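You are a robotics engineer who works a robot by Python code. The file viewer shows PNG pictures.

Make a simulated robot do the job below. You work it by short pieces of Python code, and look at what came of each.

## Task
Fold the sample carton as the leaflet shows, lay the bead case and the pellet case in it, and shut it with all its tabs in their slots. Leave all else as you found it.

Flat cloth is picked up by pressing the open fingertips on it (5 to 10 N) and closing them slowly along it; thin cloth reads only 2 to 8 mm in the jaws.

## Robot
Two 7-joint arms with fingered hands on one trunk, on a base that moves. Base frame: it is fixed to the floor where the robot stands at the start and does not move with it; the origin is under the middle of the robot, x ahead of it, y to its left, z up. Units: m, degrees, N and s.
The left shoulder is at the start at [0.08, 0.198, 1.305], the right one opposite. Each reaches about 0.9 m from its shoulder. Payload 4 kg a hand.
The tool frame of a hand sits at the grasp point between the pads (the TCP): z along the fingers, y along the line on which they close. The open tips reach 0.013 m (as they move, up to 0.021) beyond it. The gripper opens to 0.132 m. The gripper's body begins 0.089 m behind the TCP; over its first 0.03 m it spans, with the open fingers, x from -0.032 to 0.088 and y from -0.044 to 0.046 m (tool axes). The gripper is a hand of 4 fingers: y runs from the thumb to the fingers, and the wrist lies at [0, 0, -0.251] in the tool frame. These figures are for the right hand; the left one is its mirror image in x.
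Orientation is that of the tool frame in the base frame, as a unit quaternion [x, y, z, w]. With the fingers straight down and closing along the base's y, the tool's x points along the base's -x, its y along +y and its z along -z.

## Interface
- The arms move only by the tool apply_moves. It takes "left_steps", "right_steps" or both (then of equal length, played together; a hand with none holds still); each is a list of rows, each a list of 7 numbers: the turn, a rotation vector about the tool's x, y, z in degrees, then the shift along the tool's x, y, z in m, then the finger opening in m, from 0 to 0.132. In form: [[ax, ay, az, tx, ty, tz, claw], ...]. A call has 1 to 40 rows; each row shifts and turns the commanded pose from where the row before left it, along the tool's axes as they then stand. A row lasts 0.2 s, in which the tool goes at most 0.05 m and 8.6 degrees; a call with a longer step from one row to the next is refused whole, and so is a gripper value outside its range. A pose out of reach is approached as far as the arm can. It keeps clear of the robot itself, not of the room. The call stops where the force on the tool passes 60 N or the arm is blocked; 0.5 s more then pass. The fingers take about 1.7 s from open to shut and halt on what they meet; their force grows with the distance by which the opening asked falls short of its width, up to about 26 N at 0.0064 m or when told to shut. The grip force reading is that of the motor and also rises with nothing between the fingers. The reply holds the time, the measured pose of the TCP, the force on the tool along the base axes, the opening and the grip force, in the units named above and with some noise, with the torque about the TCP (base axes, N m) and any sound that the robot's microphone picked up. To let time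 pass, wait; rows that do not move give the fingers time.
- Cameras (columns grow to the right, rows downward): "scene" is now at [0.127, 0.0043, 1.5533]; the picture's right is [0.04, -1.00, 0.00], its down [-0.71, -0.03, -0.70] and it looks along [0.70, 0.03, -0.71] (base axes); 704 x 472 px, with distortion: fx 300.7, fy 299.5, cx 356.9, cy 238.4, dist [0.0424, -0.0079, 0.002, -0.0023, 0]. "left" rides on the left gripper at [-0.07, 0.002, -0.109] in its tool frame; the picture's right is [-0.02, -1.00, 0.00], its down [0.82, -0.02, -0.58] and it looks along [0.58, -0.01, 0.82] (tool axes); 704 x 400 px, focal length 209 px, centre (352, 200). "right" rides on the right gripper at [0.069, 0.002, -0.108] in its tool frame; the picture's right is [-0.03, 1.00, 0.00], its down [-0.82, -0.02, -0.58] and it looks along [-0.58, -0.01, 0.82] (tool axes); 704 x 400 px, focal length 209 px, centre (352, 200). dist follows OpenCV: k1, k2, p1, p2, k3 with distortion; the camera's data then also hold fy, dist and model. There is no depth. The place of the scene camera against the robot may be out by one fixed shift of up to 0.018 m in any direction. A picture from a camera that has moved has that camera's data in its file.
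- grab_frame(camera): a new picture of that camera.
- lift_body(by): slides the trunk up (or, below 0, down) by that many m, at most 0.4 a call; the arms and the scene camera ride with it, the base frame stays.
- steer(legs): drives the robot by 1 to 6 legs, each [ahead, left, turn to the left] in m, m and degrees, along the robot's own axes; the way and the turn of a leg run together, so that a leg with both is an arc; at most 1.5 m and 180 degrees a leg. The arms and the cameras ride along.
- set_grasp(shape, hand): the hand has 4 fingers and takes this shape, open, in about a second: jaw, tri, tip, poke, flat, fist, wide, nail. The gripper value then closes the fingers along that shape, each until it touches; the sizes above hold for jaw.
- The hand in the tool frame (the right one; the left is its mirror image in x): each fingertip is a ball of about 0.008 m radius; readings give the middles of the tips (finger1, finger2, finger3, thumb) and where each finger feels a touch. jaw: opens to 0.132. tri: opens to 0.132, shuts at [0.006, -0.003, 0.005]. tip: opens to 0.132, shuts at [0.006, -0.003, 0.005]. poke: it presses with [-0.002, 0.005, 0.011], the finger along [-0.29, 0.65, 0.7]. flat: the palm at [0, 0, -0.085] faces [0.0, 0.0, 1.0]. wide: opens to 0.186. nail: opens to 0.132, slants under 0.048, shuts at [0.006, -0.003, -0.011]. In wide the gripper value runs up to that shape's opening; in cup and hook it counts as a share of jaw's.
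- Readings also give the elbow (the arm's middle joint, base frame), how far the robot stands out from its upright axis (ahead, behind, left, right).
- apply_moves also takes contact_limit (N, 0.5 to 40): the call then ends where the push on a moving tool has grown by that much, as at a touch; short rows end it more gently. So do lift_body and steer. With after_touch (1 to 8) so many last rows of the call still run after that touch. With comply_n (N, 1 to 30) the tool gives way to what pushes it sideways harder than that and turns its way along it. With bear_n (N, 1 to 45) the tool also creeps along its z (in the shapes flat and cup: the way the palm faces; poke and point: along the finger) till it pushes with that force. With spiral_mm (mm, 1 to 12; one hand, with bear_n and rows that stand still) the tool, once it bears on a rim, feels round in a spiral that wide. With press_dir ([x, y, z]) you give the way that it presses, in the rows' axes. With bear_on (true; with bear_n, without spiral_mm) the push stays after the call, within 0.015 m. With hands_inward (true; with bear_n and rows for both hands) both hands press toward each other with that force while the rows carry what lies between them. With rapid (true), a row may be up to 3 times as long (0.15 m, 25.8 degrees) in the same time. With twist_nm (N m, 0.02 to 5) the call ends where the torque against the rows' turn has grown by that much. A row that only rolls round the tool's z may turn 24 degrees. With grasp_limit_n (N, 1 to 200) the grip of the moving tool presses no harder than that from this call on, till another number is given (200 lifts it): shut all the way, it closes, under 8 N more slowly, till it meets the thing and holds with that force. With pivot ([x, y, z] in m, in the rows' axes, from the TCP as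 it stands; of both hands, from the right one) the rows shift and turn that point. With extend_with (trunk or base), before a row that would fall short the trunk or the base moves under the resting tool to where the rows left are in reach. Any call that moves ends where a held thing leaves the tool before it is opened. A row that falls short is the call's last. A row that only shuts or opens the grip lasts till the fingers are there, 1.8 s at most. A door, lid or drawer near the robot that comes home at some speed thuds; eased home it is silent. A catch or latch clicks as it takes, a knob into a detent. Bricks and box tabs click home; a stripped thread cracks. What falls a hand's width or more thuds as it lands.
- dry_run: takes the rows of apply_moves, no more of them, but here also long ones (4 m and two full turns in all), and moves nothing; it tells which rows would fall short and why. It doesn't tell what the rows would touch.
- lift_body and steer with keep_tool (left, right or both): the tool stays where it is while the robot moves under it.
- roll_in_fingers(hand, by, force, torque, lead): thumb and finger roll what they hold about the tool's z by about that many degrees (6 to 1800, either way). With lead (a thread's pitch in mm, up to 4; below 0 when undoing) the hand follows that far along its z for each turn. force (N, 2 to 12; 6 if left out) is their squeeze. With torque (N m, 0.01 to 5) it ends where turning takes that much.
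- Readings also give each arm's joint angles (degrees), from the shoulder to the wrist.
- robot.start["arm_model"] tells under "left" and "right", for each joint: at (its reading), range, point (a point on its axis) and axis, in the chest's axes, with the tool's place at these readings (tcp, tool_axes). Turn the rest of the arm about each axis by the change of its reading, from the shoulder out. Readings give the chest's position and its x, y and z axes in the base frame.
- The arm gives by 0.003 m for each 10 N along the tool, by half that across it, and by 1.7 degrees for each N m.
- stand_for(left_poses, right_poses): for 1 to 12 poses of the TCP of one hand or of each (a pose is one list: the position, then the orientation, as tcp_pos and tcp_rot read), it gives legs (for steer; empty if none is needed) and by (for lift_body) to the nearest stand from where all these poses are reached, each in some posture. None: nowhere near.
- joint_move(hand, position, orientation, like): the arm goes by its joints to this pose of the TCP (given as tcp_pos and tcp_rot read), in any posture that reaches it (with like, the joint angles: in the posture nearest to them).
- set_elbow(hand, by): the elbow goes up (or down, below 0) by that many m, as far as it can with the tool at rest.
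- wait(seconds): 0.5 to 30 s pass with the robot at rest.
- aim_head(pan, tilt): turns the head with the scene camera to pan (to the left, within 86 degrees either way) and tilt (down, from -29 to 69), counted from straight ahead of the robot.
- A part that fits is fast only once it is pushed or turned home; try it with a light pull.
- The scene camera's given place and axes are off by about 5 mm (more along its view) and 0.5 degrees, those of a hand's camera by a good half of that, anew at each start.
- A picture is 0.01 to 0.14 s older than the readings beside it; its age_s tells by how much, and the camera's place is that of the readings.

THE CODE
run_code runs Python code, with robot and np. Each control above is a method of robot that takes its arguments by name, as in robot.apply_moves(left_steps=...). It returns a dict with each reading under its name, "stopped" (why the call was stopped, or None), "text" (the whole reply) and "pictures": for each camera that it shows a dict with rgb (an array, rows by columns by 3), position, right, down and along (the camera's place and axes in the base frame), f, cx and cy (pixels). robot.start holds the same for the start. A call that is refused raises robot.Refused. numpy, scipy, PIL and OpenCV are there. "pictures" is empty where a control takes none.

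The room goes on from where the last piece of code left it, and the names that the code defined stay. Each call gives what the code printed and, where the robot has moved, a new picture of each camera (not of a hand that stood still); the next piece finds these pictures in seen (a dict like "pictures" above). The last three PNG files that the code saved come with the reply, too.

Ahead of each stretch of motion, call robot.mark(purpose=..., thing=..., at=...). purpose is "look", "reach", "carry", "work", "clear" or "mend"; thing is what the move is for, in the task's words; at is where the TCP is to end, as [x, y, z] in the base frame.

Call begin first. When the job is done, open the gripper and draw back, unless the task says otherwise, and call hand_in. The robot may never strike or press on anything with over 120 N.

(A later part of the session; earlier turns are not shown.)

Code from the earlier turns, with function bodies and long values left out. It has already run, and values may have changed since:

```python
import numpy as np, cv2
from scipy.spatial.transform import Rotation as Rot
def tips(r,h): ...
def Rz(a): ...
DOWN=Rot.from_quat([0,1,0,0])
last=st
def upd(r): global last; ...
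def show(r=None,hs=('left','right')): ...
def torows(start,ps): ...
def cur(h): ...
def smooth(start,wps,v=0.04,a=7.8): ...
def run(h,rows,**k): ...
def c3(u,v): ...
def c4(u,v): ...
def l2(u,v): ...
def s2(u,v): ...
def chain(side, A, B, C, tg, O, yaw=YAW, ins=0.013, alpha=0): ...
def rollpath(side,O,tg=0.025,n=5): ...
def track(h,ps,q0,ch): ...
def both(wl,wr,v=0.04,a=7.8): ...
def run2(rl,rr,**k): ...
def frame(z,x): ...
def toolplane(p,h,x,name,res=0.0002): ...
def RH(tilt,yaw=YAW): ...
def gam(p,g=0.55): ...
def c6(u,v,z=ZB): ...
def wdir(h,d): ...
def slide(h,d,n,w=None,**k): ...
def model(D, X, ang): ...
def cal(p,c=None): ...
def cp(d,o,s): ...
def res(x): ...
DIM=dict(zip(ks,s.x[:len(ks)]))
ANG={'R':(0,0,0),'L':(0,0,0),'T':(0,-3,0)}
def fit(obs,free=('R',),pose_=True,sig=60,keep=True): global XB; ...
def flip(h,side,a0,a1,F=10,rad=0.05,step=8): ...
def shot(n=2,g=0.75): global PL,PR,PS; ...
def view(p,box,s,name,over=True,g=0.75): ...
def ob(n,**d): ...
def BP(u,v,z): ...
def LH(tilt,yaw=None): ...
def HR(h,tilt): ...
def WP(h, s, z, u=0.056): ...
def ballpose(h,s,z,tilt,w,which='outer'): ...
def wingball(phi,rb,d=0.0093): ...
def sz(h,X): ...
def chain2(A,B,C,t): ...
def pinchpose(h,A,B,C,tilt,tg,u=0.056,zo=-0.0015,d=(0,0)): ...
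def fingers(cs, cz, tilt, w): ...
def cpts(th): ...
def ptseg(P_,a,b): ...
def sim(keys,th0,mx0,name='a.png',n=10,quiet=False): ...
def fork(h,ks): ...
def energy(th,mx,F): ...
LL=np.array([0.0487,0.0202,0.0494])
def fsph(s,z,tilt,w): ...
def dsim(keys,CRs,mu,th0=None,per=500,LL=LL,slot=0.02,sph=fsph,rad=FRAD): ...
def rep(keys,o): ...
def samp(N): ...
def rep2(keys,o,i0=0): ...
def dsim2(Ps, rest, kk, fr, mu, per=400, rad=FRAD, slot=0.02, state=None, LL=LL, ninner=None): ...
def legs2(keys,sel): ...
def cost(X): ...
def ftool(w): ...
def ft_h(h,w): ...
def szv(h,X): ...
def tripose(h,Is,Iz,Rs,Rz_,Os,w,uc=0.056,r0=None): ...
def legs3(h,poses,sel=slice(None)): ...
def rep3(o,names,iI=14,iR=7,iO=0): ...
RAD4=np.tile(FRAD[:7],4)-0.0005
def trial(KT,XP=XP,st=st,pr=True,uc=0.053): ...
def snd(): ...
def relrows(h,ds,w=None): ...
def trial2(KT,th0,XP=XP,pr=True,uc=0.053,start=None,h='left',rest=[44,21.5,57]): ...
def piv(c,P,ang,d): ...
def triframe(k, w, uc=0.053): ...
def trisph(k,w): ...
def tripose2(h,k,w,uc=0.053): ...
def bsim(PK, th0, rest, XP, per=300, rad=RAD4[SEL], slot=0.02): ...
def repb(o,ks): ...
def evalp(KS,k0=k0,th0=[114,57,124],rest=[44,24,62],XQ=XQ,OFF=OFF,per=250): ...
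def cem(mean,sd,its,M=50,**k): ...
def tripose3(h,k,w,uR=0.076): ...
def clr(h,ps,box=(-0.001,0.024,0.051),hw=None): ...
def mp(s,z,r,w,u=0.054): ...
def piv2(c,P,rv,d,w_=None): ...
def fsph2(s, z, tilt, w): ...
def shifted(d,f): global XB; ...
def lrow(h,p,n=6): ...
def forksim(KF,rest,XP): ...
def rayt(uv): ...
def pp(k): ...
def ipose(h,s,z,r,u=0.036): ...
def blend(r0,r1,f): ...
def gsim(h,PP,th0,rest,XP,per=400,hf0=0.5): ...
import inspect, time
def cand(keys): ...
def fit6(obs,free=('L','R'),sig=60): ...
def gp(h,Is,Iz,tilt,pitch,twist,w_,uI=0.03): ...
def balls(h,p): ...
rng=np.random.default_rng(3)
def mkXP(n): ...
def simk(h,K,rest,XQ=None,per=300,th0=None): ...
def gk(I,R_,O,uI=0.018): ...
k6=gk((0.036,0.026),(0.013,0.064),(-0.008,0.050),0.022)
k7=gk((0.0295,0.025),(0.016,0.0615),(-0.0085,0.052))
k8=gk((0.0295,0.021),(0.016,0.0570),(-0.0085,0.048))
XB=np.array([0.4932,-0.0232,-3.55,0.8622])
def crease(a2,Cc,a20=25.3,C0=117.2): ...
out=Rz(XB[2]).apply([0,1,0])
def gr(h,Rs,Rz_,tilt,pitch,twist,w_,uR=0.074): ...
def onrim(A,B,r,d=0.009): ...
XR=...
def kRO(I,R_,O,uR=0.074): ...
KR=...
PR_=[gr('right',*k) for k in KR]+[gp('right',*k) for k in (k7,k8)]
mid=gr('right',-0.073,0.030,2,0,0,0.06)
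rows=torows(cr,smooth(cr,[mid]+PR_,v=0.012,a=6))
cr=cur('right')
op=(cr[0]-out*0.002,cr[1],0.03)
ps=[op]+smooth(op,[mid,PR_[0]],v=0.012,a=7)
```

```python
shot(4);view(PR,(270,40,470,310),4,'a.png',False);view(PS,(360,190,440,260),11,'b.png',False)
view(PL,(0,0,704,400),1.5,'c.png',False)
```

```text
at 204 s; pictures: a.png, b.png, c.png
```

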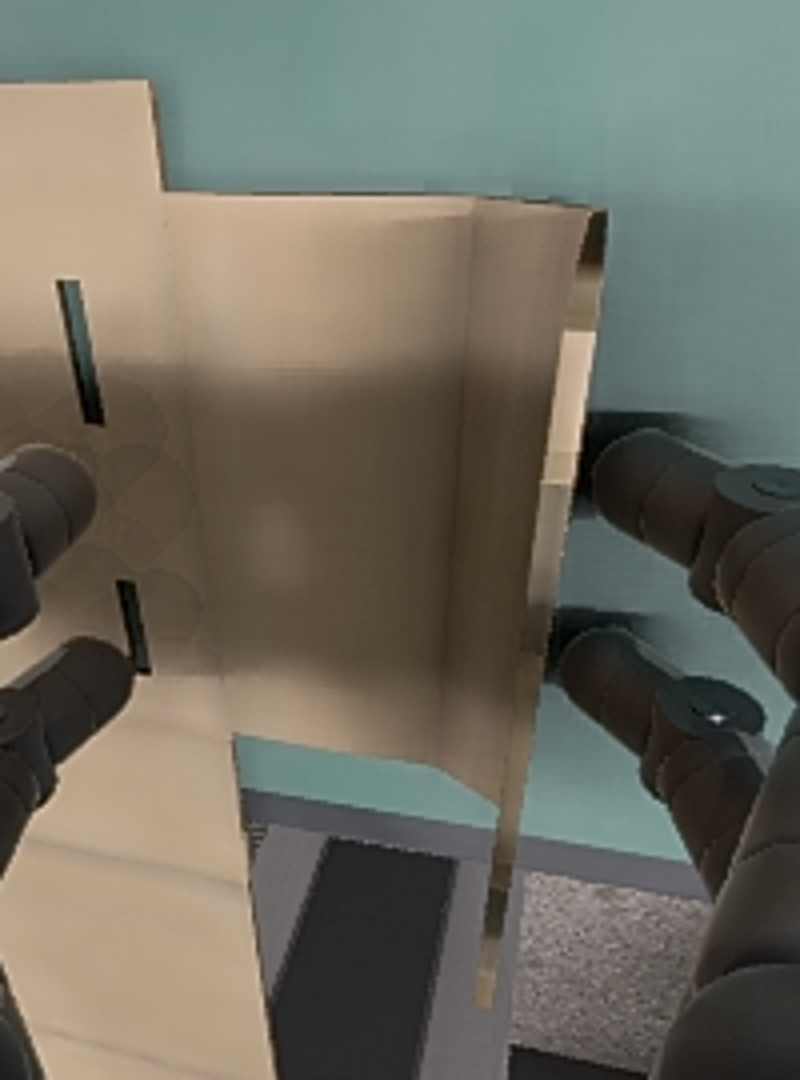

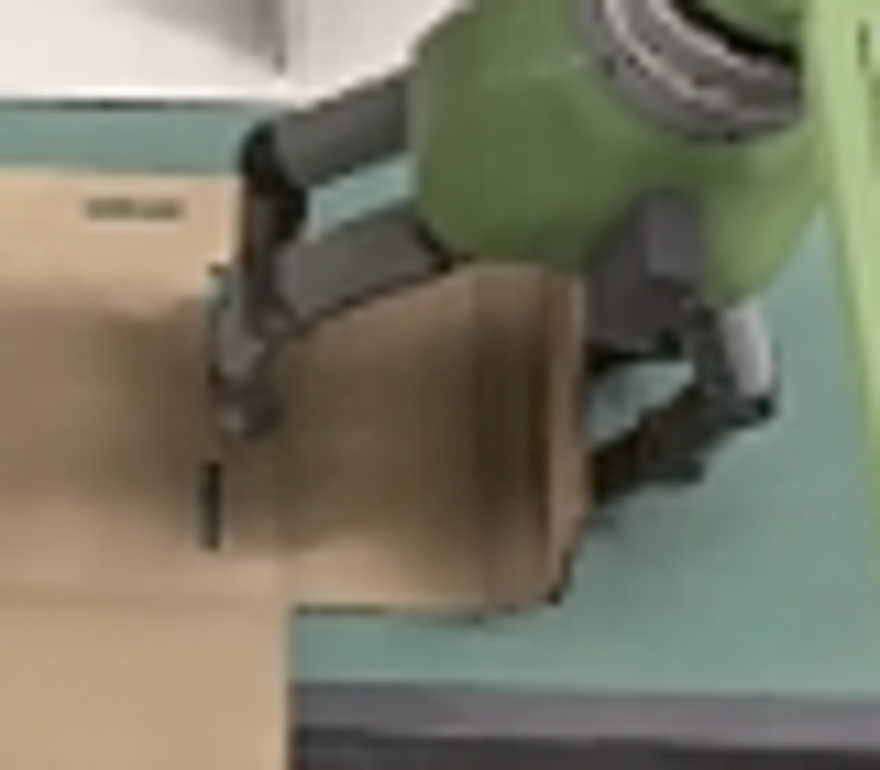

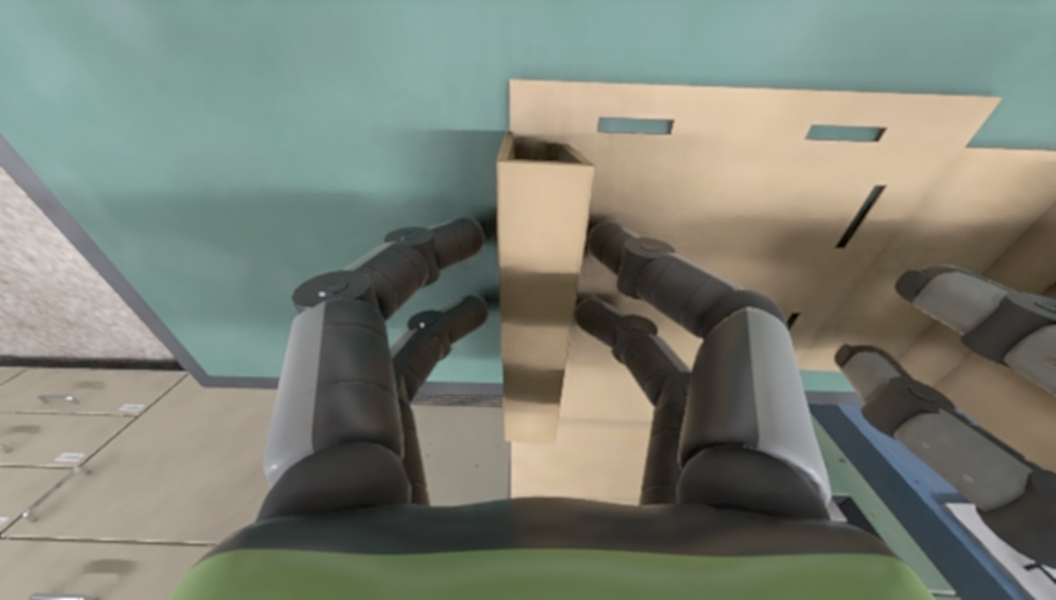

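```python
oa=ob('a',bFR=(150,81),RAf=(163,191),RBf=(476,197),RCf=(597,209),RDf=(584,333),RAn=(234,735),RBn=(440,766),RDn=(483,1005),RS3=(68,281),RS2=(93,424),RS1=(126,581),RS0=(142,674))
X,an=fit([oa],free=('R',));print(cpts(an['R']).round(4))
out=Rz(XB[2]).apply([0,1,0]);U=Rz(XB[2]).apply([1,0,0])
```

```text
pose [ 0.4909 -0.0233 -3.015   0.8622] {'R': array([-3.2, 36.9, 56.6])} rms 0.41
[[ 0.      0.    ]
 [-0.0486 -0.0027]
 [-0.0654  0.0085]
 [-0.0651  0.0579]]
at 204 s; pictures: none, as the robot has not moved
```

```python
KR=[(-0.076,0.0085,-15,0,0,0.075),
    (-0.0685,0.0100,-15,0,0,0.075),
    (*onrim(20,52,0.016),-15,0,0,0.075),
    (*onrim(44,54,0.0135),-15,0,2,0.072),
    (*onrim(68,56,0.011),-14,3,10,0.064)]
PR_=[gr('right',*k) for k in KR]
o=gsim('right',PR_,[0,35,56],[0,35,56],XR,per=350,hf0=0.0)
for p in PR_: print((balls('right',p)*1e3).round(0).astype(int).tolist())
print(np.c_[XR,o[-1]['th']].round(3))
```

```text
[19, 34, -68, 10, -68, 10] A   1..  5 B  35.. 48 C  56.. 56 t  25.. 38 tip -58..-49  64.. 67 FI   0..  0 FR   0..  1 FO   0..  1 oth   0..  0
[29, 53, -59, 29, -59, 29] A  19.. 25 B  35.. 55 C  56.. 56 t  50.. 65 tip -32..-20  73.. 82 FI   0..  0 FR   0..  1 FO   0..  1 oth   0..  0
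[42, 71, -42, 48, -43, 48] A  42.. 49 B  35.. 58 C  56.. 56 t  67.. 76 tip   3.. 12  72.. 88 FI   0..  0 FR   1..  2 FO   0..  0 oth   0..  0
[51, 74, -20, 59, -25, 56] A  65.. 72 B  35.. 62 C  56.. 56 t  60.. 61 tip  39.. 41  58.. 80 FI   0..  0 FR   1..  3 FO   0..  0 oth   0..  0
[[12, 32, 38], [-76, 8, 74], [-76, 8, 38], [12, 32, 74]]
[[19, 34, 38], [-68, 10, 74], [-68, 10, 38], [19, 34, 74]]
[[29, 53, 38], [-59, 29, 74], [-59, 29, 38], [29, 53, 74]]
[[42, 71, 35], [-42, 48, 74], [-43, 48, 38], [43, 71, 71]]
[[51, 74, 25], [-20, 59, 74], [-25, 56, 39], [57, 78, 60]]
[[ 0.041  0.071  0.025  0.041  0.036  0.046  0.464 72.252 35.578 56.   ]
 [ 0.041  0.037  0.037  0.032  0.031  0.049  0.563 72.118 36.627 56.   ]
 [ 0.049  0.061  0.047  0.061  0.026  0.02   0.45  69.961 44.56  56.   ]
 [ 0.026  0.057  0.055  0.035  0.027  0.019  0.585 71.777 38.729 56.   ]
 [ 0.053  0.079  0.06   0.039  0.03   0.046  0.671 71.167 40.391 56.   ]
 [ 0.075  0.036  0.026  0.065  0.02   0.029  0.665 64.693 61.879 56.   ]
 [ 0.054  0.042  0.041  0.047  0.03   0.024  0.44  71.461 38.406 56.   ]
 [ 0.065  0.066  0.055  0.066  0.028  0.028  0.587 68.121 51.197 56.   ]
 [ 0.077  0.058  0.022  0.049  0.034  0.038  0.668 70.09  43.844 56.   ]
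 [ 0.071  0.077  0.044  0.025  0.024  0.021  0.46  71.91  36.452 56.   ]
 [ 0.065  0.053  0.027  0.044  0.011  0.032  0.524 65.557 59.977 56.   ]
 [ 0.069  0.044  0.051  0.072  0.026  0.038  0.614 66.049 57.811 56.   ]
 [ 0.069  0.095  0.058  0.052  0.036  0.04   0.621 70.902 40.485 56.   ]
 [ 0.035  0.047  0.042  0.078  0.029  0.015  0.535 67.284 54.63  56.   ]
 [ 0.049  0.04   0.02   0.015  0.029  0.043  0.592 72.467 35.256 56.   ]
 [ 0.041  0.05   0.023  0.037  0.022  0.03   0.601 70.644 43.085 56.   ]
 [ 0.036  0.054  0.037  0.065  0.021  0.03   0.506 67.044 55.736 56.   ]
 [ 0.054  0.046  0.054  0.06   0.032  0.035  0.596 69.107 48.086 56.   ]
 [ 0.039  0.068  0.029  0.051  0.012  0.025  0.573 68.362 51.631 56.   ]
 [ 0.057  0.096  0.047  0.058  0.036  0.046  0.609 70.861 40.893 56.   ]]
at 204 s; pictures: none, as the robot has not moved
```

```python
c=PR_[0];ps=smooth(c,[PR_[1]],v=0.003)+smooth(PR_[1],PR_[2:4],v=0.007,a=6)
robot.mark(purpose='work',thing='sample carton: right side wall up',at=[float(x) for x in PR_[3][0]])
run('right',torows(c,ps));show();print(szv('right',tips(last,'right')).round(4))
ANG['R']=(44,50,56)
shot(3);view(PR,(200,20,540,330),3,'a.png',True);view(PS,(360,180,440,260),11,'b.png',True)
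```

```text
t 206.9 stopped None base [0.004, 0.0471, -0.0] chest [0.0069, 0.0454, 1.4043]
left pos [0.5567, 0.1208, 0.8783] x [-1.    0.05 -0.  ] z [ 0.    0.03 -1.  ] F [-1.8, 0.7, 14.5] w 0.0391 gf 0.0 q [-15.3, 18.5, 16.7, 62.0, 137.6, 120.2, -118.6]
right pos [0.5472, -0.0287, 0.9266] x [ 1.   -0.01  0.  ] z [ 0.01  0.26 -0.97] F [-1.0, -1.5, 1.3] w 0.0724 gf 0.1 q [-7.2, 5.1, 38.6, 58.5, 152.0, 123.8, -122.2]
left_touch: [-, -, [0.0191, -0.0274, 0.0136], [-0.0196, -0.0309, 0.0142]]
right_touch: [[0.0194, 0.0389, 0.008], [-0.0188, 0.0387, 0.0077], -, -]
right joints allow a turn about the tool's z of: [290.0, -50.0]
stops so far: 1
[[-0.0445  0.0484  0.076 ]
 [-0.045   0.048   0.0398]
 [ 0.0402  0.0713  0.0362]
 [ 0.0416  0.0718  0.0729]]
at 207 s; pictures: scene, right, a.png, b.png
```

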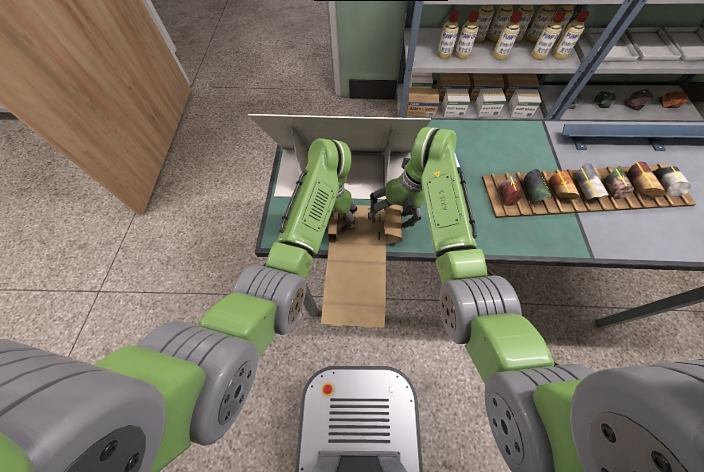

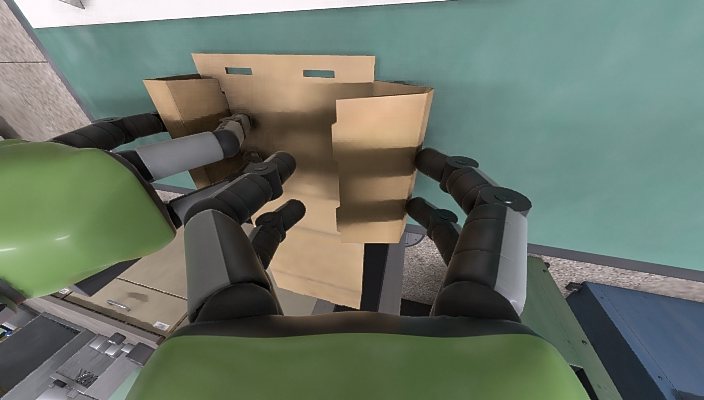

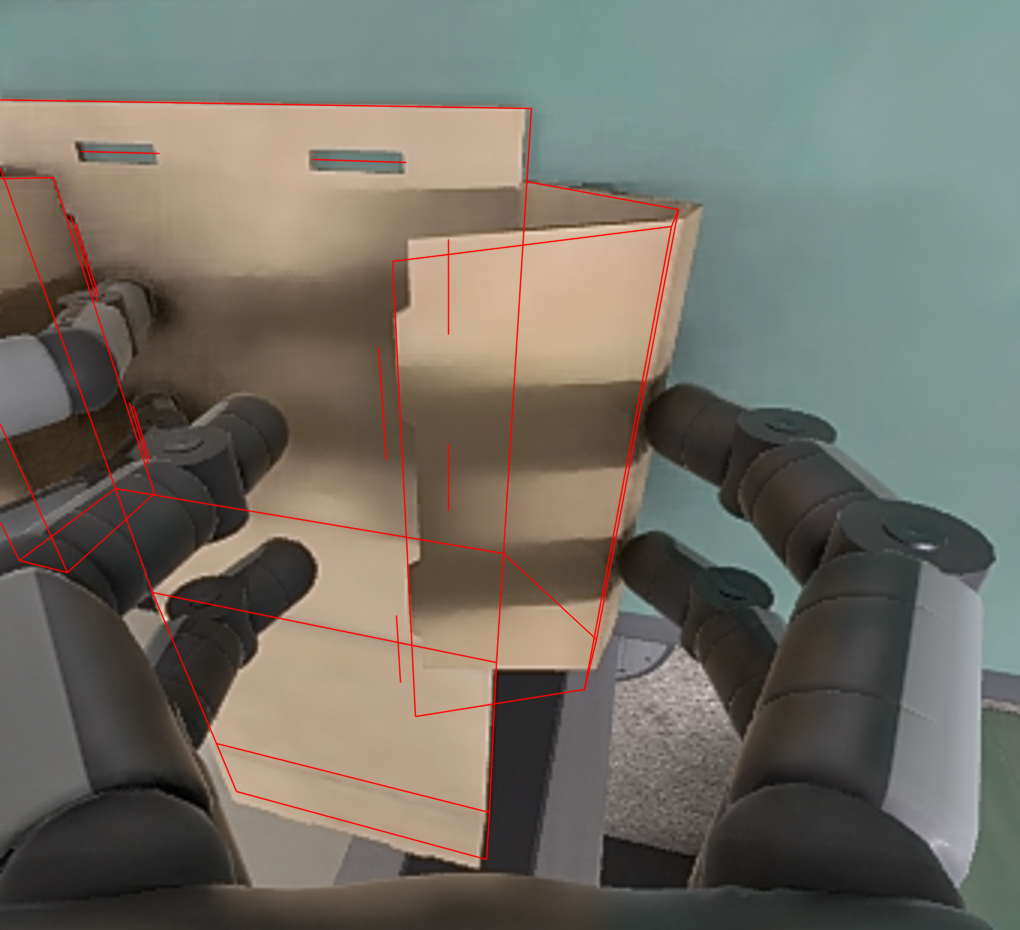

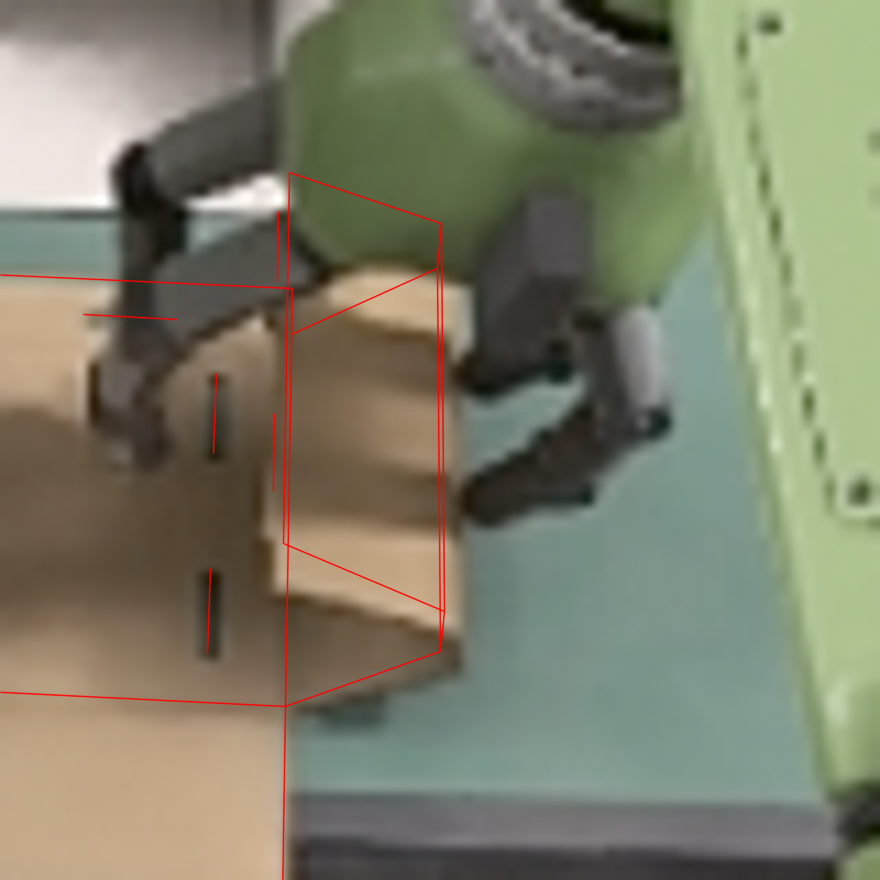

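```python
view(PR,(200,20,540,330),3,'a.png',False)
oa=ob('a',bFR=(526,108),RAf=(521,183),RBf=(703,204),RCf=(680,219),RDf=(409,240),RCn=(598,669),RDn=(424,667),RF1=(311,159),RF0=(403,162),LF1=(157,154),LF0=(79,151))
ob_=ob('b',RDn=(274,590),RCn=(455,635),RBn=(462,668),RAn=(290,712),RS0=(211,658),RS1=(211,571),RS2=(218,458),RS3=(219,374))
X,an=fit([oa,ob_],free=('R',),keep=False);print(cpts(an['R']).round(4))
X,an=fit([oa],free=('R',),keep=False);print(cpts(an['R']).round(4))
```

```text
pose [ 0.4909 -0.023  -2.7737  0.8622] {'R': array([33.6, 69.8, 59. ])} rms 0.48
[[ 0.      0.    ]
 [-0.0406  0.0269]
 [-0.0359  0.0466]
 [ 0.0111  0.0616]]
pose [ 0.491  -0.0228 -2.8194  0.8622] {'R': array([33.6, 69.4, 59.1])} rms 0.42
[[ 0.      0.    ]
 [-0.0405  0.027 ]
 [-0.036   0.0467]
 [ 0.011   0.0618]]
at 207 s; pictures: a.png
```

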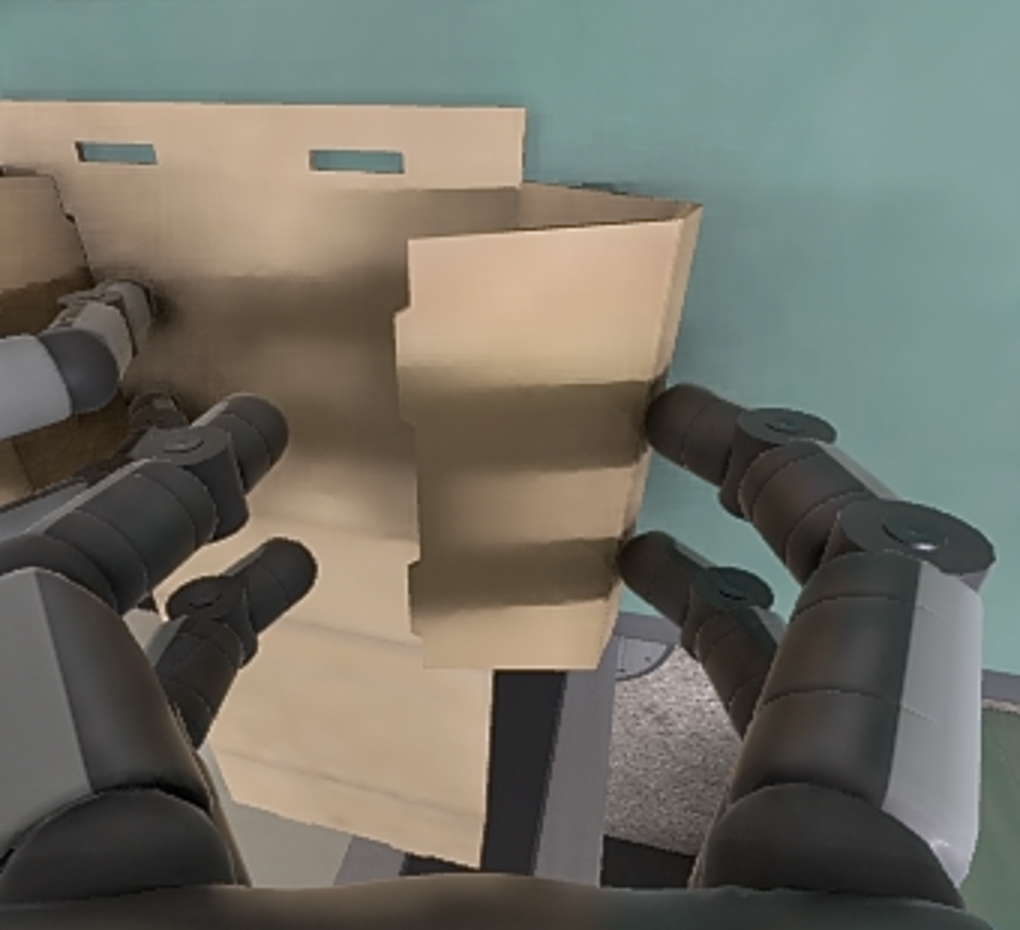

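```python
XB=np.array([0.4909,-0.0230,-2.82,0.8622]);out=Rz(XB[2]).apply([0,1,0]);U=Rz(XB[2]).apply([1,0,0])
n=400
XA=np.c_[rng.uniform(.0,.08,n),rng.uniform(.01,.07,n),rng.uniform(.015,.06,n),rng.uniform(.03,.12,n),rng.uniform(.0,.04,n),rng.uniform(.01,.05,n),rng.uniform(.3,.8,n)]
sh=lambda p:(p[0]-out*0.001,p[1],p[2])
st=(np.tile(np.radians([0,35,56]),(n,1)),XA[:,3:6]*0)
o=dsim2(legs3('right',[sh(p) for p in PR_[:4]]),[0,35,56],XA[:,:3],XA[:,3:6],XA[:,6],rad=RAD4,state=st,per=350)
th=o[-1]['th'];Fm=np.linalg.norm(o[-1]['F'].sum(1),axis=1)
ok=(np.abs(th[:,0]-33.6)<2.5)&(np.abs(th[:,1]-70)<5)&(Fm>1)&(Fm<2.6);print(ok.sum());print(np.c_[XA,th,o[-1]['F'].sum(1)][ok].round(3)[:25])
XC=XA[ok];ST=tuple(x[ok] for x in o[-1]['state'])
```

```text
11
[[ 0.041  0.029  0.04   0.098  0.014  0.028  0.724 34.257 70.678 56.
   2.061  0.888]
 [ 0.039  0.014  0.037  0.092  0.021  0.017  0.586 33.011 72.896 56.
   2.073  0.506]
 [ 0.079  0.042  0.046  0.075  0.007  0.021  0.572 34.128 70.833 56.
   2.176  0.661]
 [ 0.066  0.062  0.058  0.071  0.001  0.038  0.398 36.029 66.889 56.
   2.114  0.506]
 [ 0.059  0.028  0.05   0.051  0.008  0.032  0.403 33.679 71.878 56.
   1.701  0.228]
 [ 0.056  0.05   0.059  0.086  0.011  0.038  0.31  32.971 72.621 56.
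   2.55   0.015]
 [ 0.069  0.023  0.022  0.057  0.016  0.011  0.332 35.118 68.933 56.
   1.96   0.279]
 [ 0.058  0.038  0.043  0.038  0.001  0.023  0.395 35.73  67.934 56.
   1.454  0.305]
 [ 0.068  0.054  0.031  0.095  0.005  0.013  0.691 35.803 67.373 56.
   2.239  1.091]
 [ 0.076  0.029  0.035  0.046  0.006  0.037  0.527 32.712 73.553 56.
   1.714  0.288]
 [ 0.041  0.054  0.026  0.096  0.006  0.026  0.585 34.953 69.218 56.
   2.148  0.767]]
at 207 s; pictures: none, as the robot has not moved
```

```python
def sim2(PP,per=350):
    o=dsim2(legs3('right',PP),[0,35,56],XC[:,:3],XC[:,3:6],XC[:,6],rad=RAD4,state=ST,per=per)
    rep3(o,[(balls('right',p)[:3,:2]*1e3).round(0).astype(int).ravel().tolist() for p in PP[1:]]);return o
c0=sh(PR_[3])
K2=[(*onrim(52,76,0.017),-15,0,6,0.068),
    (*onrim(72,80,0.015),-10,7,22,0.058),
    kRO((0.052,0.040),tuple(onrim(89,82,0.014)),(-0.009,0.056)),
    kRO((0.047,0.027),tuple(onrim(99,82,0.014)),(-0.002,0.050)),
    kRO((0.039,0.024),(0.0195,0.061),(-0.005,0.051))]
print(np.round(K2,4))
P2=[c0]+[gr('right',*k) for k in K2]+[gp('right',*k) for k in (k7,k8)]
o=sim2(P2)
```

```text
Traceback (most recent call last):
  File "code178", line 11, in <module>
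    print(np.round(K2,4))
          ~~~~~~~~^^^^^^
ValueError: setting an array element with a sequence. The requested array has an inhomogeneous shape after 1 dimensions. The detected shape was (5,) + inhomogeneous part.
at 207 s; pictures: none, as the robot has not moved
```

```python
for k in K2: print(np.round(k,4))
P2=[c0]+[gr('right',*k) for k in K2]+[gp('right',*k) for k in (k7,k8)]
o=sim2(P2)
```

```text
[ -0.0266   0.0573 -15.       0.       6.       0.068 ]
[ -0.006    0.0613 -10.       7.      22.       0.058 ]
[ 0.0116  0.0597  6.8649 11.9027 33.7014  0.0591  0.074 ]
[ 0.0218  0.0568  8.7623 21.6223 38.5834  0.0504  0.074 ]
[ 0.0195  0.061   9.8703 29.9291 38.5257  0.0453  0.074 ]
[50, 78, -27, 57, -30, 56] A  13.. 53 B  72.. 83 C  56.. 60 t  68..108 tip  -8.. 31  47.. 62 FI   0..  0 FR   0..  3 FO   0..  0 oth   0..  0
[50, 64, -6, 61, -19, 55] A   9.. 72 B  73.. 99 C  56.. 70 t  40..106 tip  -7.. 48  30.. 55 FI   0..  0 FR   0..  4 FO   0..  2 oth   0..  0
[52, 40, 12, 60, -9, 56] A   9.. 89 B  73.. 89 C  56.. 74 t  34.. 99 tip  -6.. 56  15.. 52 FI   0..  0 FR   0..  4 FO   0..  6 oth   0..  0
[47, 27, 22, 57, -2, 50] A   1.. 97 B  52..117 C  52.. 69 t  28.. 87 tip -42.. 49   1.. 62 FI   0..  1 FR   0..  2 FO   0..  9 oth   0..  0
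[39, 24, 19, 61, -5, 51] A   1.. 94 B  38..116 C  51.. 83 t  19.. 80 tip -60.. 37   1.. 63 FI   0..  2 FR   0..  0 FO   0..  6 oth   0..  0
[29, 25, 16, 62, -9, 52] A   1.. 89 B  35..112 C  51.. 98 t  16.. 71 tip -63.. 32   1.. 62 FI   0..  2 FR   0..  0 FO   0..  5 oth   0..  0
[29, 21, 16, 57, -8, 48] A   1.. 90 B  35..124 C  51.. 89 t  12.. 73 tip -63.. 25  -0.. 62 FI   0..  2 FR   0..  4 FO   0..  8 oth   0..  0
at 207 s; pictures: none, as the robot has not moved
```

```python
SEL=[0,1,7,8,14,15,21];RS=np.array([.009,.009,.009,.009,.009,.009,.009])
def sph(K):
    # K (...,6): Rs,Rz,tilt,pitch,twist,w  -> spheres (...,7,2) in the wing's (s,z); mirror-free (left-hand convention)
    sh_=K.shape[:-1];K=K.reshape(-1,6)
    r=Rot.from_euler('x',K[:,2:3],degrees=True)*Rot.from_euler('y',-K[:,3:4],degrees=True)*Rot.from_euler('z',-K[:,4:5],degrees=True)*DOWN
    ws=np.linspace(0.02,0.10,9);FT=np.array([ft_h('left',x)[SEL] for x in ws]);j=np.clip((K[:,5]-0.02)/0.01,0,7.999);i=j.astype(int);f=(j-i)[:,None,None]
    P=FT[i]*(1-f)+FT[i+1]*f;P=np.einsum('nij,nkj->nki',r.as_matrix(),P-P[:,2:3])
    return (np.stack([-P[...,1],P[...,2]],-1)+K[:,None,:2]).reshape(*sh_,len(SEL),2)
def vsim(KS,k0,XQ,ST_,rest,OFF,per=240):
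    M,nk=KS.shape[:2];n=len(XQ);N=M*n;Kf=np.concatenate([np.tile(k0,(M,1,1)),KS],1)
    kk,fr,mu=[np.tile(x,(M,1)) for x in(XQ[:,:3],XQ[:,3:6],XQ[:,6:7])];th,hf=[np.tile(x,(M,1)) for x in ST_];r0=np.radians(rest);off=np.tile(OFF,(M,1))[:,None]
    v=np.zeros((N,3));ft=np.zeros((N,len(SEL),3));ff=np.zeros((N,3));K=2500.;res=[];Pp=None;Cp=None;m_=mu[:,:,None];Fmax=np.zeros((N,len(SEL)))
    for l in range(nk):
        G_=np.repeat(sph(Kf[:,l,None]+(Kf[:,l+1]-Kf[:,l])[:,None]*np.linspace(0,1,5)[:,None]),n,0)
        for s in np.linspace(0,1,per+1)[1:]:
            j=min(int(s*4),3);P=G_[:,j]+(G_[:,j+1]-G_[:,j])*(s*4-j)+off*min(1,l+s);dP=P*0 if Pp is None else P-Pp;Pp=P
            a=np.cumsum(th,1);Dx,Dz=-np.cos(a),np.sin(a);Cx=np.c_[np.zeros(N),np.cumsum(Dx*LL,1)];Cz=np.c_[np.zeros(N),np.cumsum(Dz*LL,1)]
            dCx,dCz=(Cx*0,Cz*0) if Cp is None else (Cx-Cp[0],Cz-Cp[1]);Cp=(Cx,Cz)
            rx=P[:,:,0,None]-Cx[:,None,:3];rz=P[:,:,1,None]-Cz[:,None,:3];t=np.clip(rx*Dx[:,None]+rz*Dz[:,None],0,LL)
            dx=t*Dx[:,None]-rx;dz=t*Dz[:,None]-rz;L=np.sqrt(dx*dx+dz*dz)+1e-9;nx=dx/L;nz=dz/L;fn=K*np.maximum(RS[:,None]-L,0);f_=t/LL
            qx=dCx[:,None,:3]*(1-f_)+dCx[:,None,1:]*f_;qz=dCz[:,None,:3]*(1-f_)+dCz[:,None,1:]*f_
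            ft=np.clip(ft+K*(-(dP[:,:,0,None]-qx)*nz+(dP[:,:,1,None]-qz)*nx),-m_*fn,m_*fn)
            Fx=fn*nx-ft*nz;Fz=fn*nz+ft*nx;Qx=dx+P[:,:,0,None];Qz=dz+P[:,:,1,None]
            gn=K*np.maximum(0.0008-Cz[:,1:],0);ff=np.clip(ff-K*dCx[:,1:],-0.4*gn,0.4*gn)
            Sx=np.cumsum((Fx.sum(1)+ff)[:,::-1],1)[:,::-1];Sz=np.cumsum((Fz.sum(1)+gn)[:,::-1],1)[:,::-1]
            Ms=np.cumsum(((Qz*Fx-Qx*Fz).sum(1)+Cz[:,1:]*ff-Cx[:,1:]*gn)[:,::-1],1)[:,::-1]
            tau=Ms-(Cz[:,:3]*Sx-Cx[:,:3]*Sz);hf=np.clip(hf+3*v,0,fr);tau=tau-kk*(th-r0)-hf
            v=v*0.92+tau/np.array([90,60,30.]);th=th+v;Fmax=np.maximum(Fmax,fn.sum(2))
        res.append(dict(th=np.degrees(th).reshape(M,n,3),tip=np.c_[Cx[:,3],Cz[:,3]].reshape(M,n,2),F=fn.sum(2).reshape(M,n,-1),Fmax=Fmax.reshape(M,n,-1).copy(),P=P.reshape(M,n,-1,2),C=np.c_[Cx[:,2],Cz[:,2]].reshape(M,n,2)))
    return res
def cost(res):
    d=res[-1];th=d['th']
    c=((th[...,0]-91.5)/3)**2+((d['tip'][...,0]-0.023)/0.004)**2+((d['tip'][...,1]-0.002)/0.003)**2+(np.maximum(d['Fmax'].max(-1)-5,0)/2)**2
    c=np.log1p(c);return c.mean(1)+0.5*c.max(1)
k0=np.array([-0.0434,0.0483,-15,0,2,0.072])
kend=np.array([0.016,0.0615,*k7[2:6]])
mean=np.array([[-0.027,0.052,-15,0,6,0.068],[-0.008,0.057,-10,7,22,0.058],[0.010,0.058,4,10,34,0.059],[0.021,0.056,9,20,38,0.05],[0.0195,0.060,10,29,38,0.045]])
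OFF=rng.uniform(-0.001,0.001,(len(XC),2))
def rep(K):
    res=vsim(np.concatenate([K,kend[None]])[None],k0,XC,ST,[0,35,56],OFF);f=lambda x:'%3.0f..%3.0f'%(x.min(),x.max())
    for d in res: print((d['P'][0,:,[4,2,0]].mean(1)*1e3).round().astype(int).ravel().tolist(),'A',f(d['th'][...,0]),'B',f(d['th'][...,1]),'C',f(d['th'][...,2]),'tip',f(d['tip'][...,0]*1e3),f(d['tip'][...,1]*1e3),'FI',f(d['F'][...,4]),'FR',f(d['F'][...,2]),'FO',f(d['F'][...,0]),'max',d['Fmax'].max().round(1))
    print(cost(res));return res
t0=time.time();res=rep(mean);print(time.time()-t0)
```

```text
[50, 73, -27, 52, -30, 51] A  24.. 50 B  84.. 97 C  56.. 56 tip  11.. 31  32.. 51 FI   0..  0 FR   0..  4 FO   0..  0 max 4.2
[48, 59, -8, 57, -20, 51] A  10.. 62 B  85..108 C  56.. 61 tip  -2.. 37  18.. 51 FI   0..  0 FR   0..  2 FO   0..  6 max 6.5
[51, 43, 10, 58, -10, 54] A   7.. 72 B  83..103 C  56.. 64 tip  -3.. 42  16.. 50 FI   0..  0 FR   0..  1 FO   0..  7 max 7.3
[47, 28, 21, 56, -2, 50] A   7.. 78 B  83..115 C  51.. 72 tip  -1.. 33   0.. 43 FI   0..  0 FR   0..  0 FO   0.. 14 max 15.7
[40, 24, 20, 60, -5, 50] A   4.. 76 B  83..117 C  46.. 72 tip  -4.. 34   1.. 45 FI   0..  0 FR   0..  0 FO   0.. 13 max 15.7
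[30, 25, 16, 61, -8, 52] A   1.. 72 B  80..115 C  47.. 72 tip  -8.. 35   5.. 47 FI   0..  1 FR   0..  0 FO   0..  8 max 15.7
[9.543]
0.5443544387817383
at 207 s; pictures: none, as the robot has not moved
```

```python
LO=np.array([-0.06,0.03,-17,-3,-5,0.032]);HI=np.array([0.04,0.075,15,36,50,0.08])
def cem2(mean,sd,its,M=90):
    for it in range(its):
        KS=np.clip(mean+sd*rng.normal(size=(M,)+mean.shape),LO,HI);KS[0]=mean
        res=vsim(np.concatenate([KS,np.tile(kend,(M,1,1))],1),k0,XC,ST,[0,35,56],OFF);c=cost(res)
        # progress terms help the search early on
        c=c+0.5*np.log1p((np.maximum(92-np.max([d['th'][...,0] for d in res],0),0)/5)**2).mean(1)
        b=np.argsort(c)[:12];mean=KS[b].mean(0);sd=0.6*sd+0.4*KS[b].std(0)*1.15;print(it,c[0].round(2),c[b[0]].round(2),end=' | ')
    print();return mean,sd
mean=np.array([[-0.029,0.055,-15,0,6,0.068],[-0.010,0.062,-10,7,22,0.058],[0.010,0.062,4,10,34,0.059],[0.021,0.058,9,20,38,0.05],[0.0195,0.061,10,29,38,0.045]])
sd=np.tile([0.004,0.003,3,4,5,0.004],(5,1))
t0=time.time();mean,sd=cem2(mean,sd,14);print(time.time()-t0);print(mean.round(4));res=rep(mean)
```

```text
0 11.51 10.31 | 1 11.66 10.17 | 2 11.19 9.66 | 3 10.16 9.07 | 4 9.15 8.66 | 5 8.53 8.53 | 6 8.56 8.52 | 7 8.57 8.39 | 8 8.44 8.33 | 9 8.2 8.2 | 10 8.18 8.14 | 11 8.16 7.6 | 12 8.15 6.72 | 13 8.21 6.44 | 
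114.02095365524292
[[ -0.0271   0.0521 -11.0102  -1.4034   9.2713   0.0631]
 [ -0.0258   0.0524 -15.5949  10.9447  35.5144   0.0606]
 [  0.0099   0.0547   0.8784  14.5223  39.9752   0.0542]
 [  0.0185   0.0572   7.1943  25.7389  36.8139   0.046 ]
 [  0.0162   0.0581   9.8218  33.1405  36.7479   0.0516]]
[44, 67, -27, 52, -33, 52] A  24.. 50 B  84.. 97 C  56.. 56 tip   9.. 31  32.. 52 FI   0..  0 FR   0..  4 FO   0..  0 max 4.2
[18, 50, -26, 52, -44, 41] A  11.. 50 B  81..100 C  56.. 57 tip  -4.. 31  29.. 55 FI   0..  1 FR   1..  4 FO   0..  0 max 4.2
[41, 36, 10, 55, -13, 48] A  11.. 85 B  91..105 C  54.. 60 tip   4.. 42   1.. 45 FI   0..  0 FR   0..  4 FO   0..  3 max 15.5
[43, 25, 19, 57, -4, 47] A   7.. 96 B  88.. 96 C  55.. 68 tip   1.. 46   0.. 41 FI   0..  2 FR   0..  0 FO   0..  4 max 15.5
[42, 15, 16, 58, -8, 46] A   3.. 92 B  86..100 C  55.. 74 tip  -2.. 41  -0.. 41 FI   0..  4 FR   0..  1 FO   0..  3 max 15.5
[30, 25, 16, 61, -8, 52] A   3.. 90 B  78.. 91 C  57.. 99 tip  -6.. 25   0.. 46 FI   0..  3 FR   0..  1 FO   0..  4 max 15.5
[6.2496]
at 207 s; pictures: none, as the robot has not moved
```

```python
r=upd(robot.wait(seconds=1.5));show();print(r['text'][:900]);print(szv('right',tips(last,'right')).round(4))
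```

```text
t 208.4 stopped None base [0.004, 0.0471, -0.0] chest [0.0075, 0.0453, 1.4043]
left pos [0.5567, 0.1211, 0.8778] x [-1.    0.04  0.  ] z [-0.    0.03 -1.  ] F [-1.2, 1.3, 13.8] w 0.0405 gf 0.1 q [-15.2, 18.7, 16.6, 61.7, 137.5, 120.4, -118.7]
right pos [0.5467, -0.0285, 0.9262] x [ 1.   -0.01  0.  ] z [ 0.01  0.26 -0.97] F [0.5, -2.0, 0.7] w 0.0716 gf 0.2 q [-7.3, 4.8, 38.7, 58.7, 152.0, 123.8, -122.2]
left_mean force: [-1.64, 2.12, 14.26]
left_touch: [-, -, [0.0165, -0.027, 0.014], -]
right_mean force: [0.19, -1.81, 0.82]
right_touch: [[0.0189, 0.0386, 0.0095], [-0.0183, 0.0376, 0.0101], -, -]
stops so far: 1
t: 208.4
left_tcp_pos: [0.5567, 0.1211, 0.8778]
left_tcp_rot: [0.022, 1.0, 0.013, -0.001]
left_ft_force: [-1.2, 1.3, 13.8]
left_mean force: [-1.64, 2.12, 14.26]
left_wrist_torque: [-0.35, 0.29, -0.1]
left_grip_width: 0.0405
left_grasp_force: 0.1
left_shape: jaw
left_fingertips: [[-0.0183, 0.0281, 0.0045], [0.018, 0.0281, 0.0043], [0.0181, -0.0276, 0.0042], [-0.0178, -0.0268, 0.0049]]
left_touch: [-, -, [0.0165, -0.027, 0.014], -]
left_joint angles: [-15.2, 18.7, 16.6, 61.7, 137.5, 120.4, -118.7]
left_elbow: [0.2582, 0.1972, 1.128]
right_tcp_pos: [0.5467, -0.0285, 0.9262]
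right_tcp_rot: [0.991, -0.006, 0.002, -0.131]
right_ft_force: [0.5, -2.0, 0.7]
right_mean force: [0.19, -1.81, 0.82]
right_wrist_torque: [-0.01, 0.0, -0.01]
right_grip_width: 0.0716
right_grasp_force: 0.2
right_shape: jaw
right_fingertips: [[0.0184, 0.0443, 0.0043], [-0.0179, 0.0434, 0.0065], [-0.0185, -0.0435, 0.0052], 
[[-0.0437  0.0491  0.076 ]
 [-0.0436  0.0471  0.0396]
 [ 0.0399  0.0709  0.0359]
 [ 0.0412  0.0714  0.0726]]
at 208 s; pictures: scene
```

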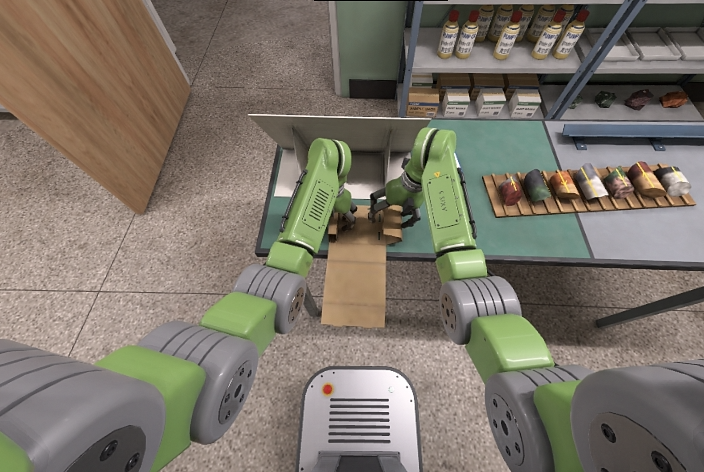

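```python
shot(3);view(PR,(200,20,540,330),3,'a.png',False);view(PS,(360,180,440,260),11,'b.png',False)
```

```text
at 208 s; pictures: a.png, b.png
```

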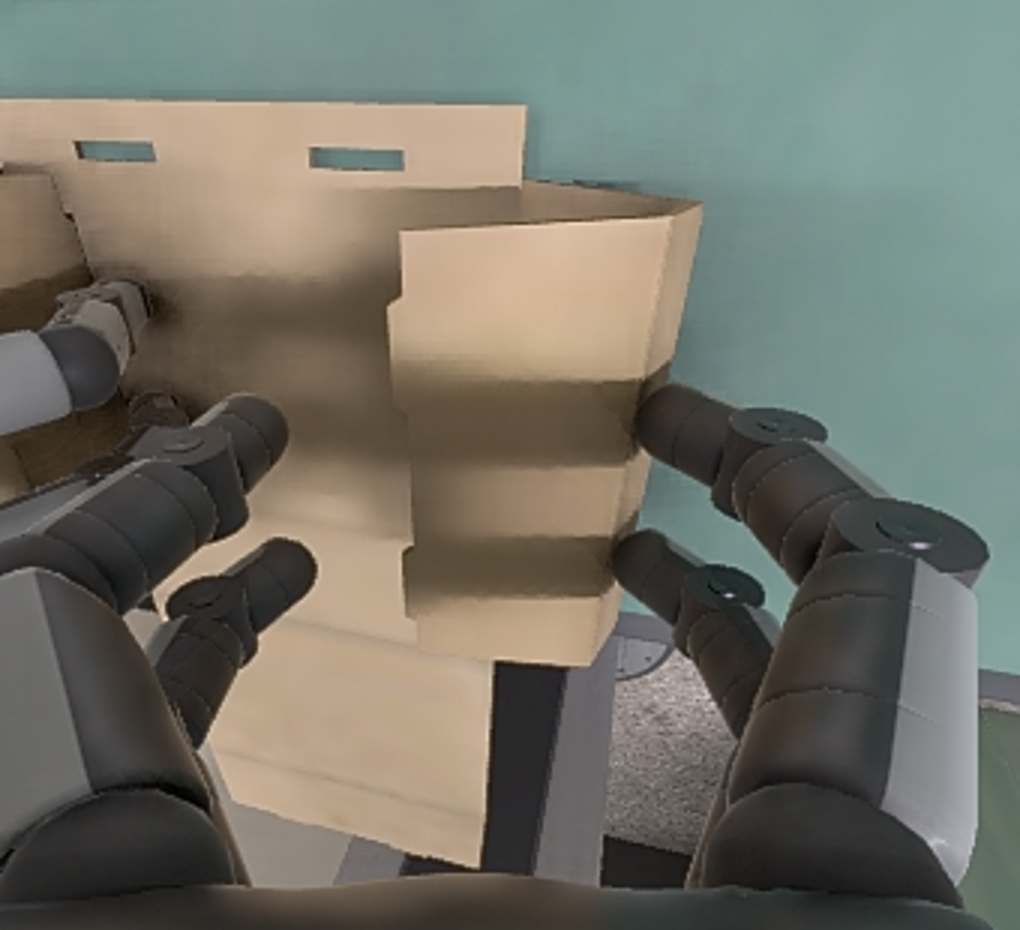

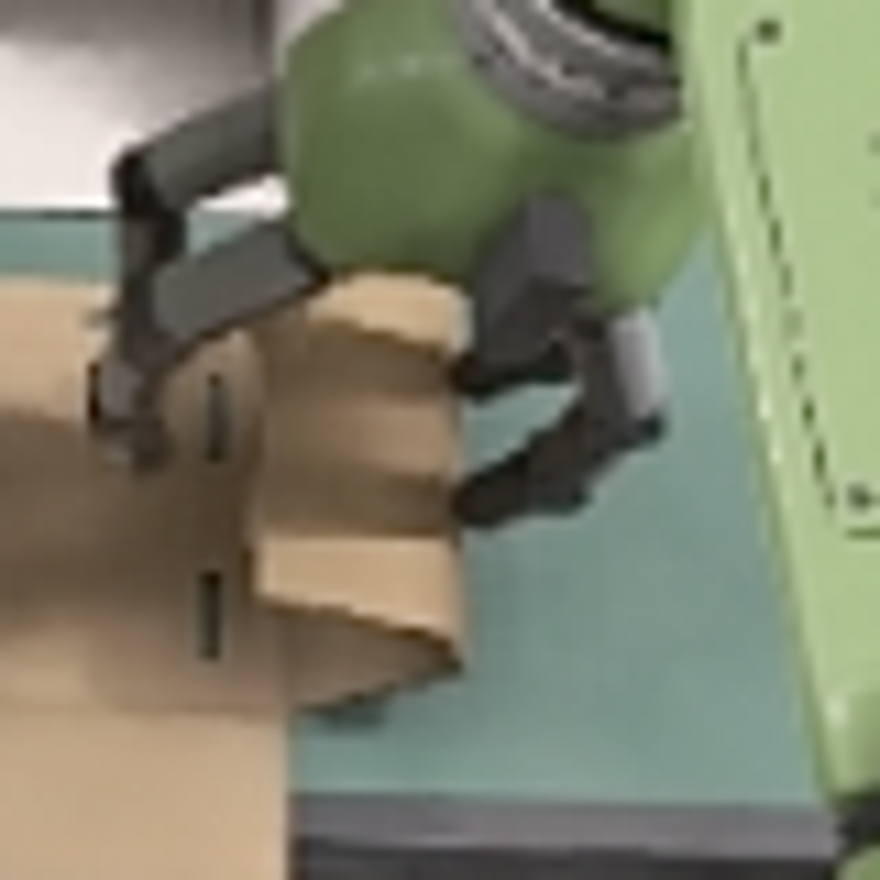

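```python
c=PR_[3]
P3=[gr('right',-0.057,0.042,-15,0,0,0.072),gr('right',-0.069,0.029,-15,0,0,0.072),gr('right',-0.068,0.016,-15,0,0,0.072),gr('right',-0.063,0.0105,-15,0,0,0.072)]
robot.mark(purpose='reach',thing='sample carton: under the right outer wall',at=[float(x) for x in P3[-1][0]])
run('right',torows(c,smooth(c,P3,v=0.009,a=6)));show();print(szv('right',tips(last,'right')).round(4))
ANG['R']=(14,45,59)
shot(3);view(PR,(200,20,540,330),3,'a.png',True);view(PS,(360,180,440,260),11,'b.png',True)
```

```text
t 210.2 stopped None base [0.004, 0.0471, -0.0] chest [0.0075, 0.0451, 1.4036]
left pos [0.5567, 0.1209, 0.8778] x [-1.    0.04  0.  ] z [-0.    0.03 -1.  ] F [-2.0, 3.1, 15.3] w 0.0403 gf 0.1 q [-15.2, 18.7, 16.6, 61.7, 137.5, 120.5, -118.8]
right pos [0.5474, -0.0462, 0.8868] x [ 1.   -0.04 -0.  ] z [ 0.01  0.26 -0.97] F [-0.1, -0.3, 0.4] w 0.0721 gf 0.1 q [-4.9, 6.0, 33.7, 57.1, 156.2, 116.3, -119.9]
left_touch: [-, -, [0.017, -0.0279, 0.0141], -]
right joints allow a turn about the tool's z of: [290.0, -50.0]
stops so far: 1
[[-0.0619  0.0095  0.0762]
 [-0.0615  0.0095  0.0401]
 [ 0.0229  0.0317  0.0389]
 [ 0.023   0.032   0.0756]]
at 210 s; pictures: scene, right, a.png, b.png
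```

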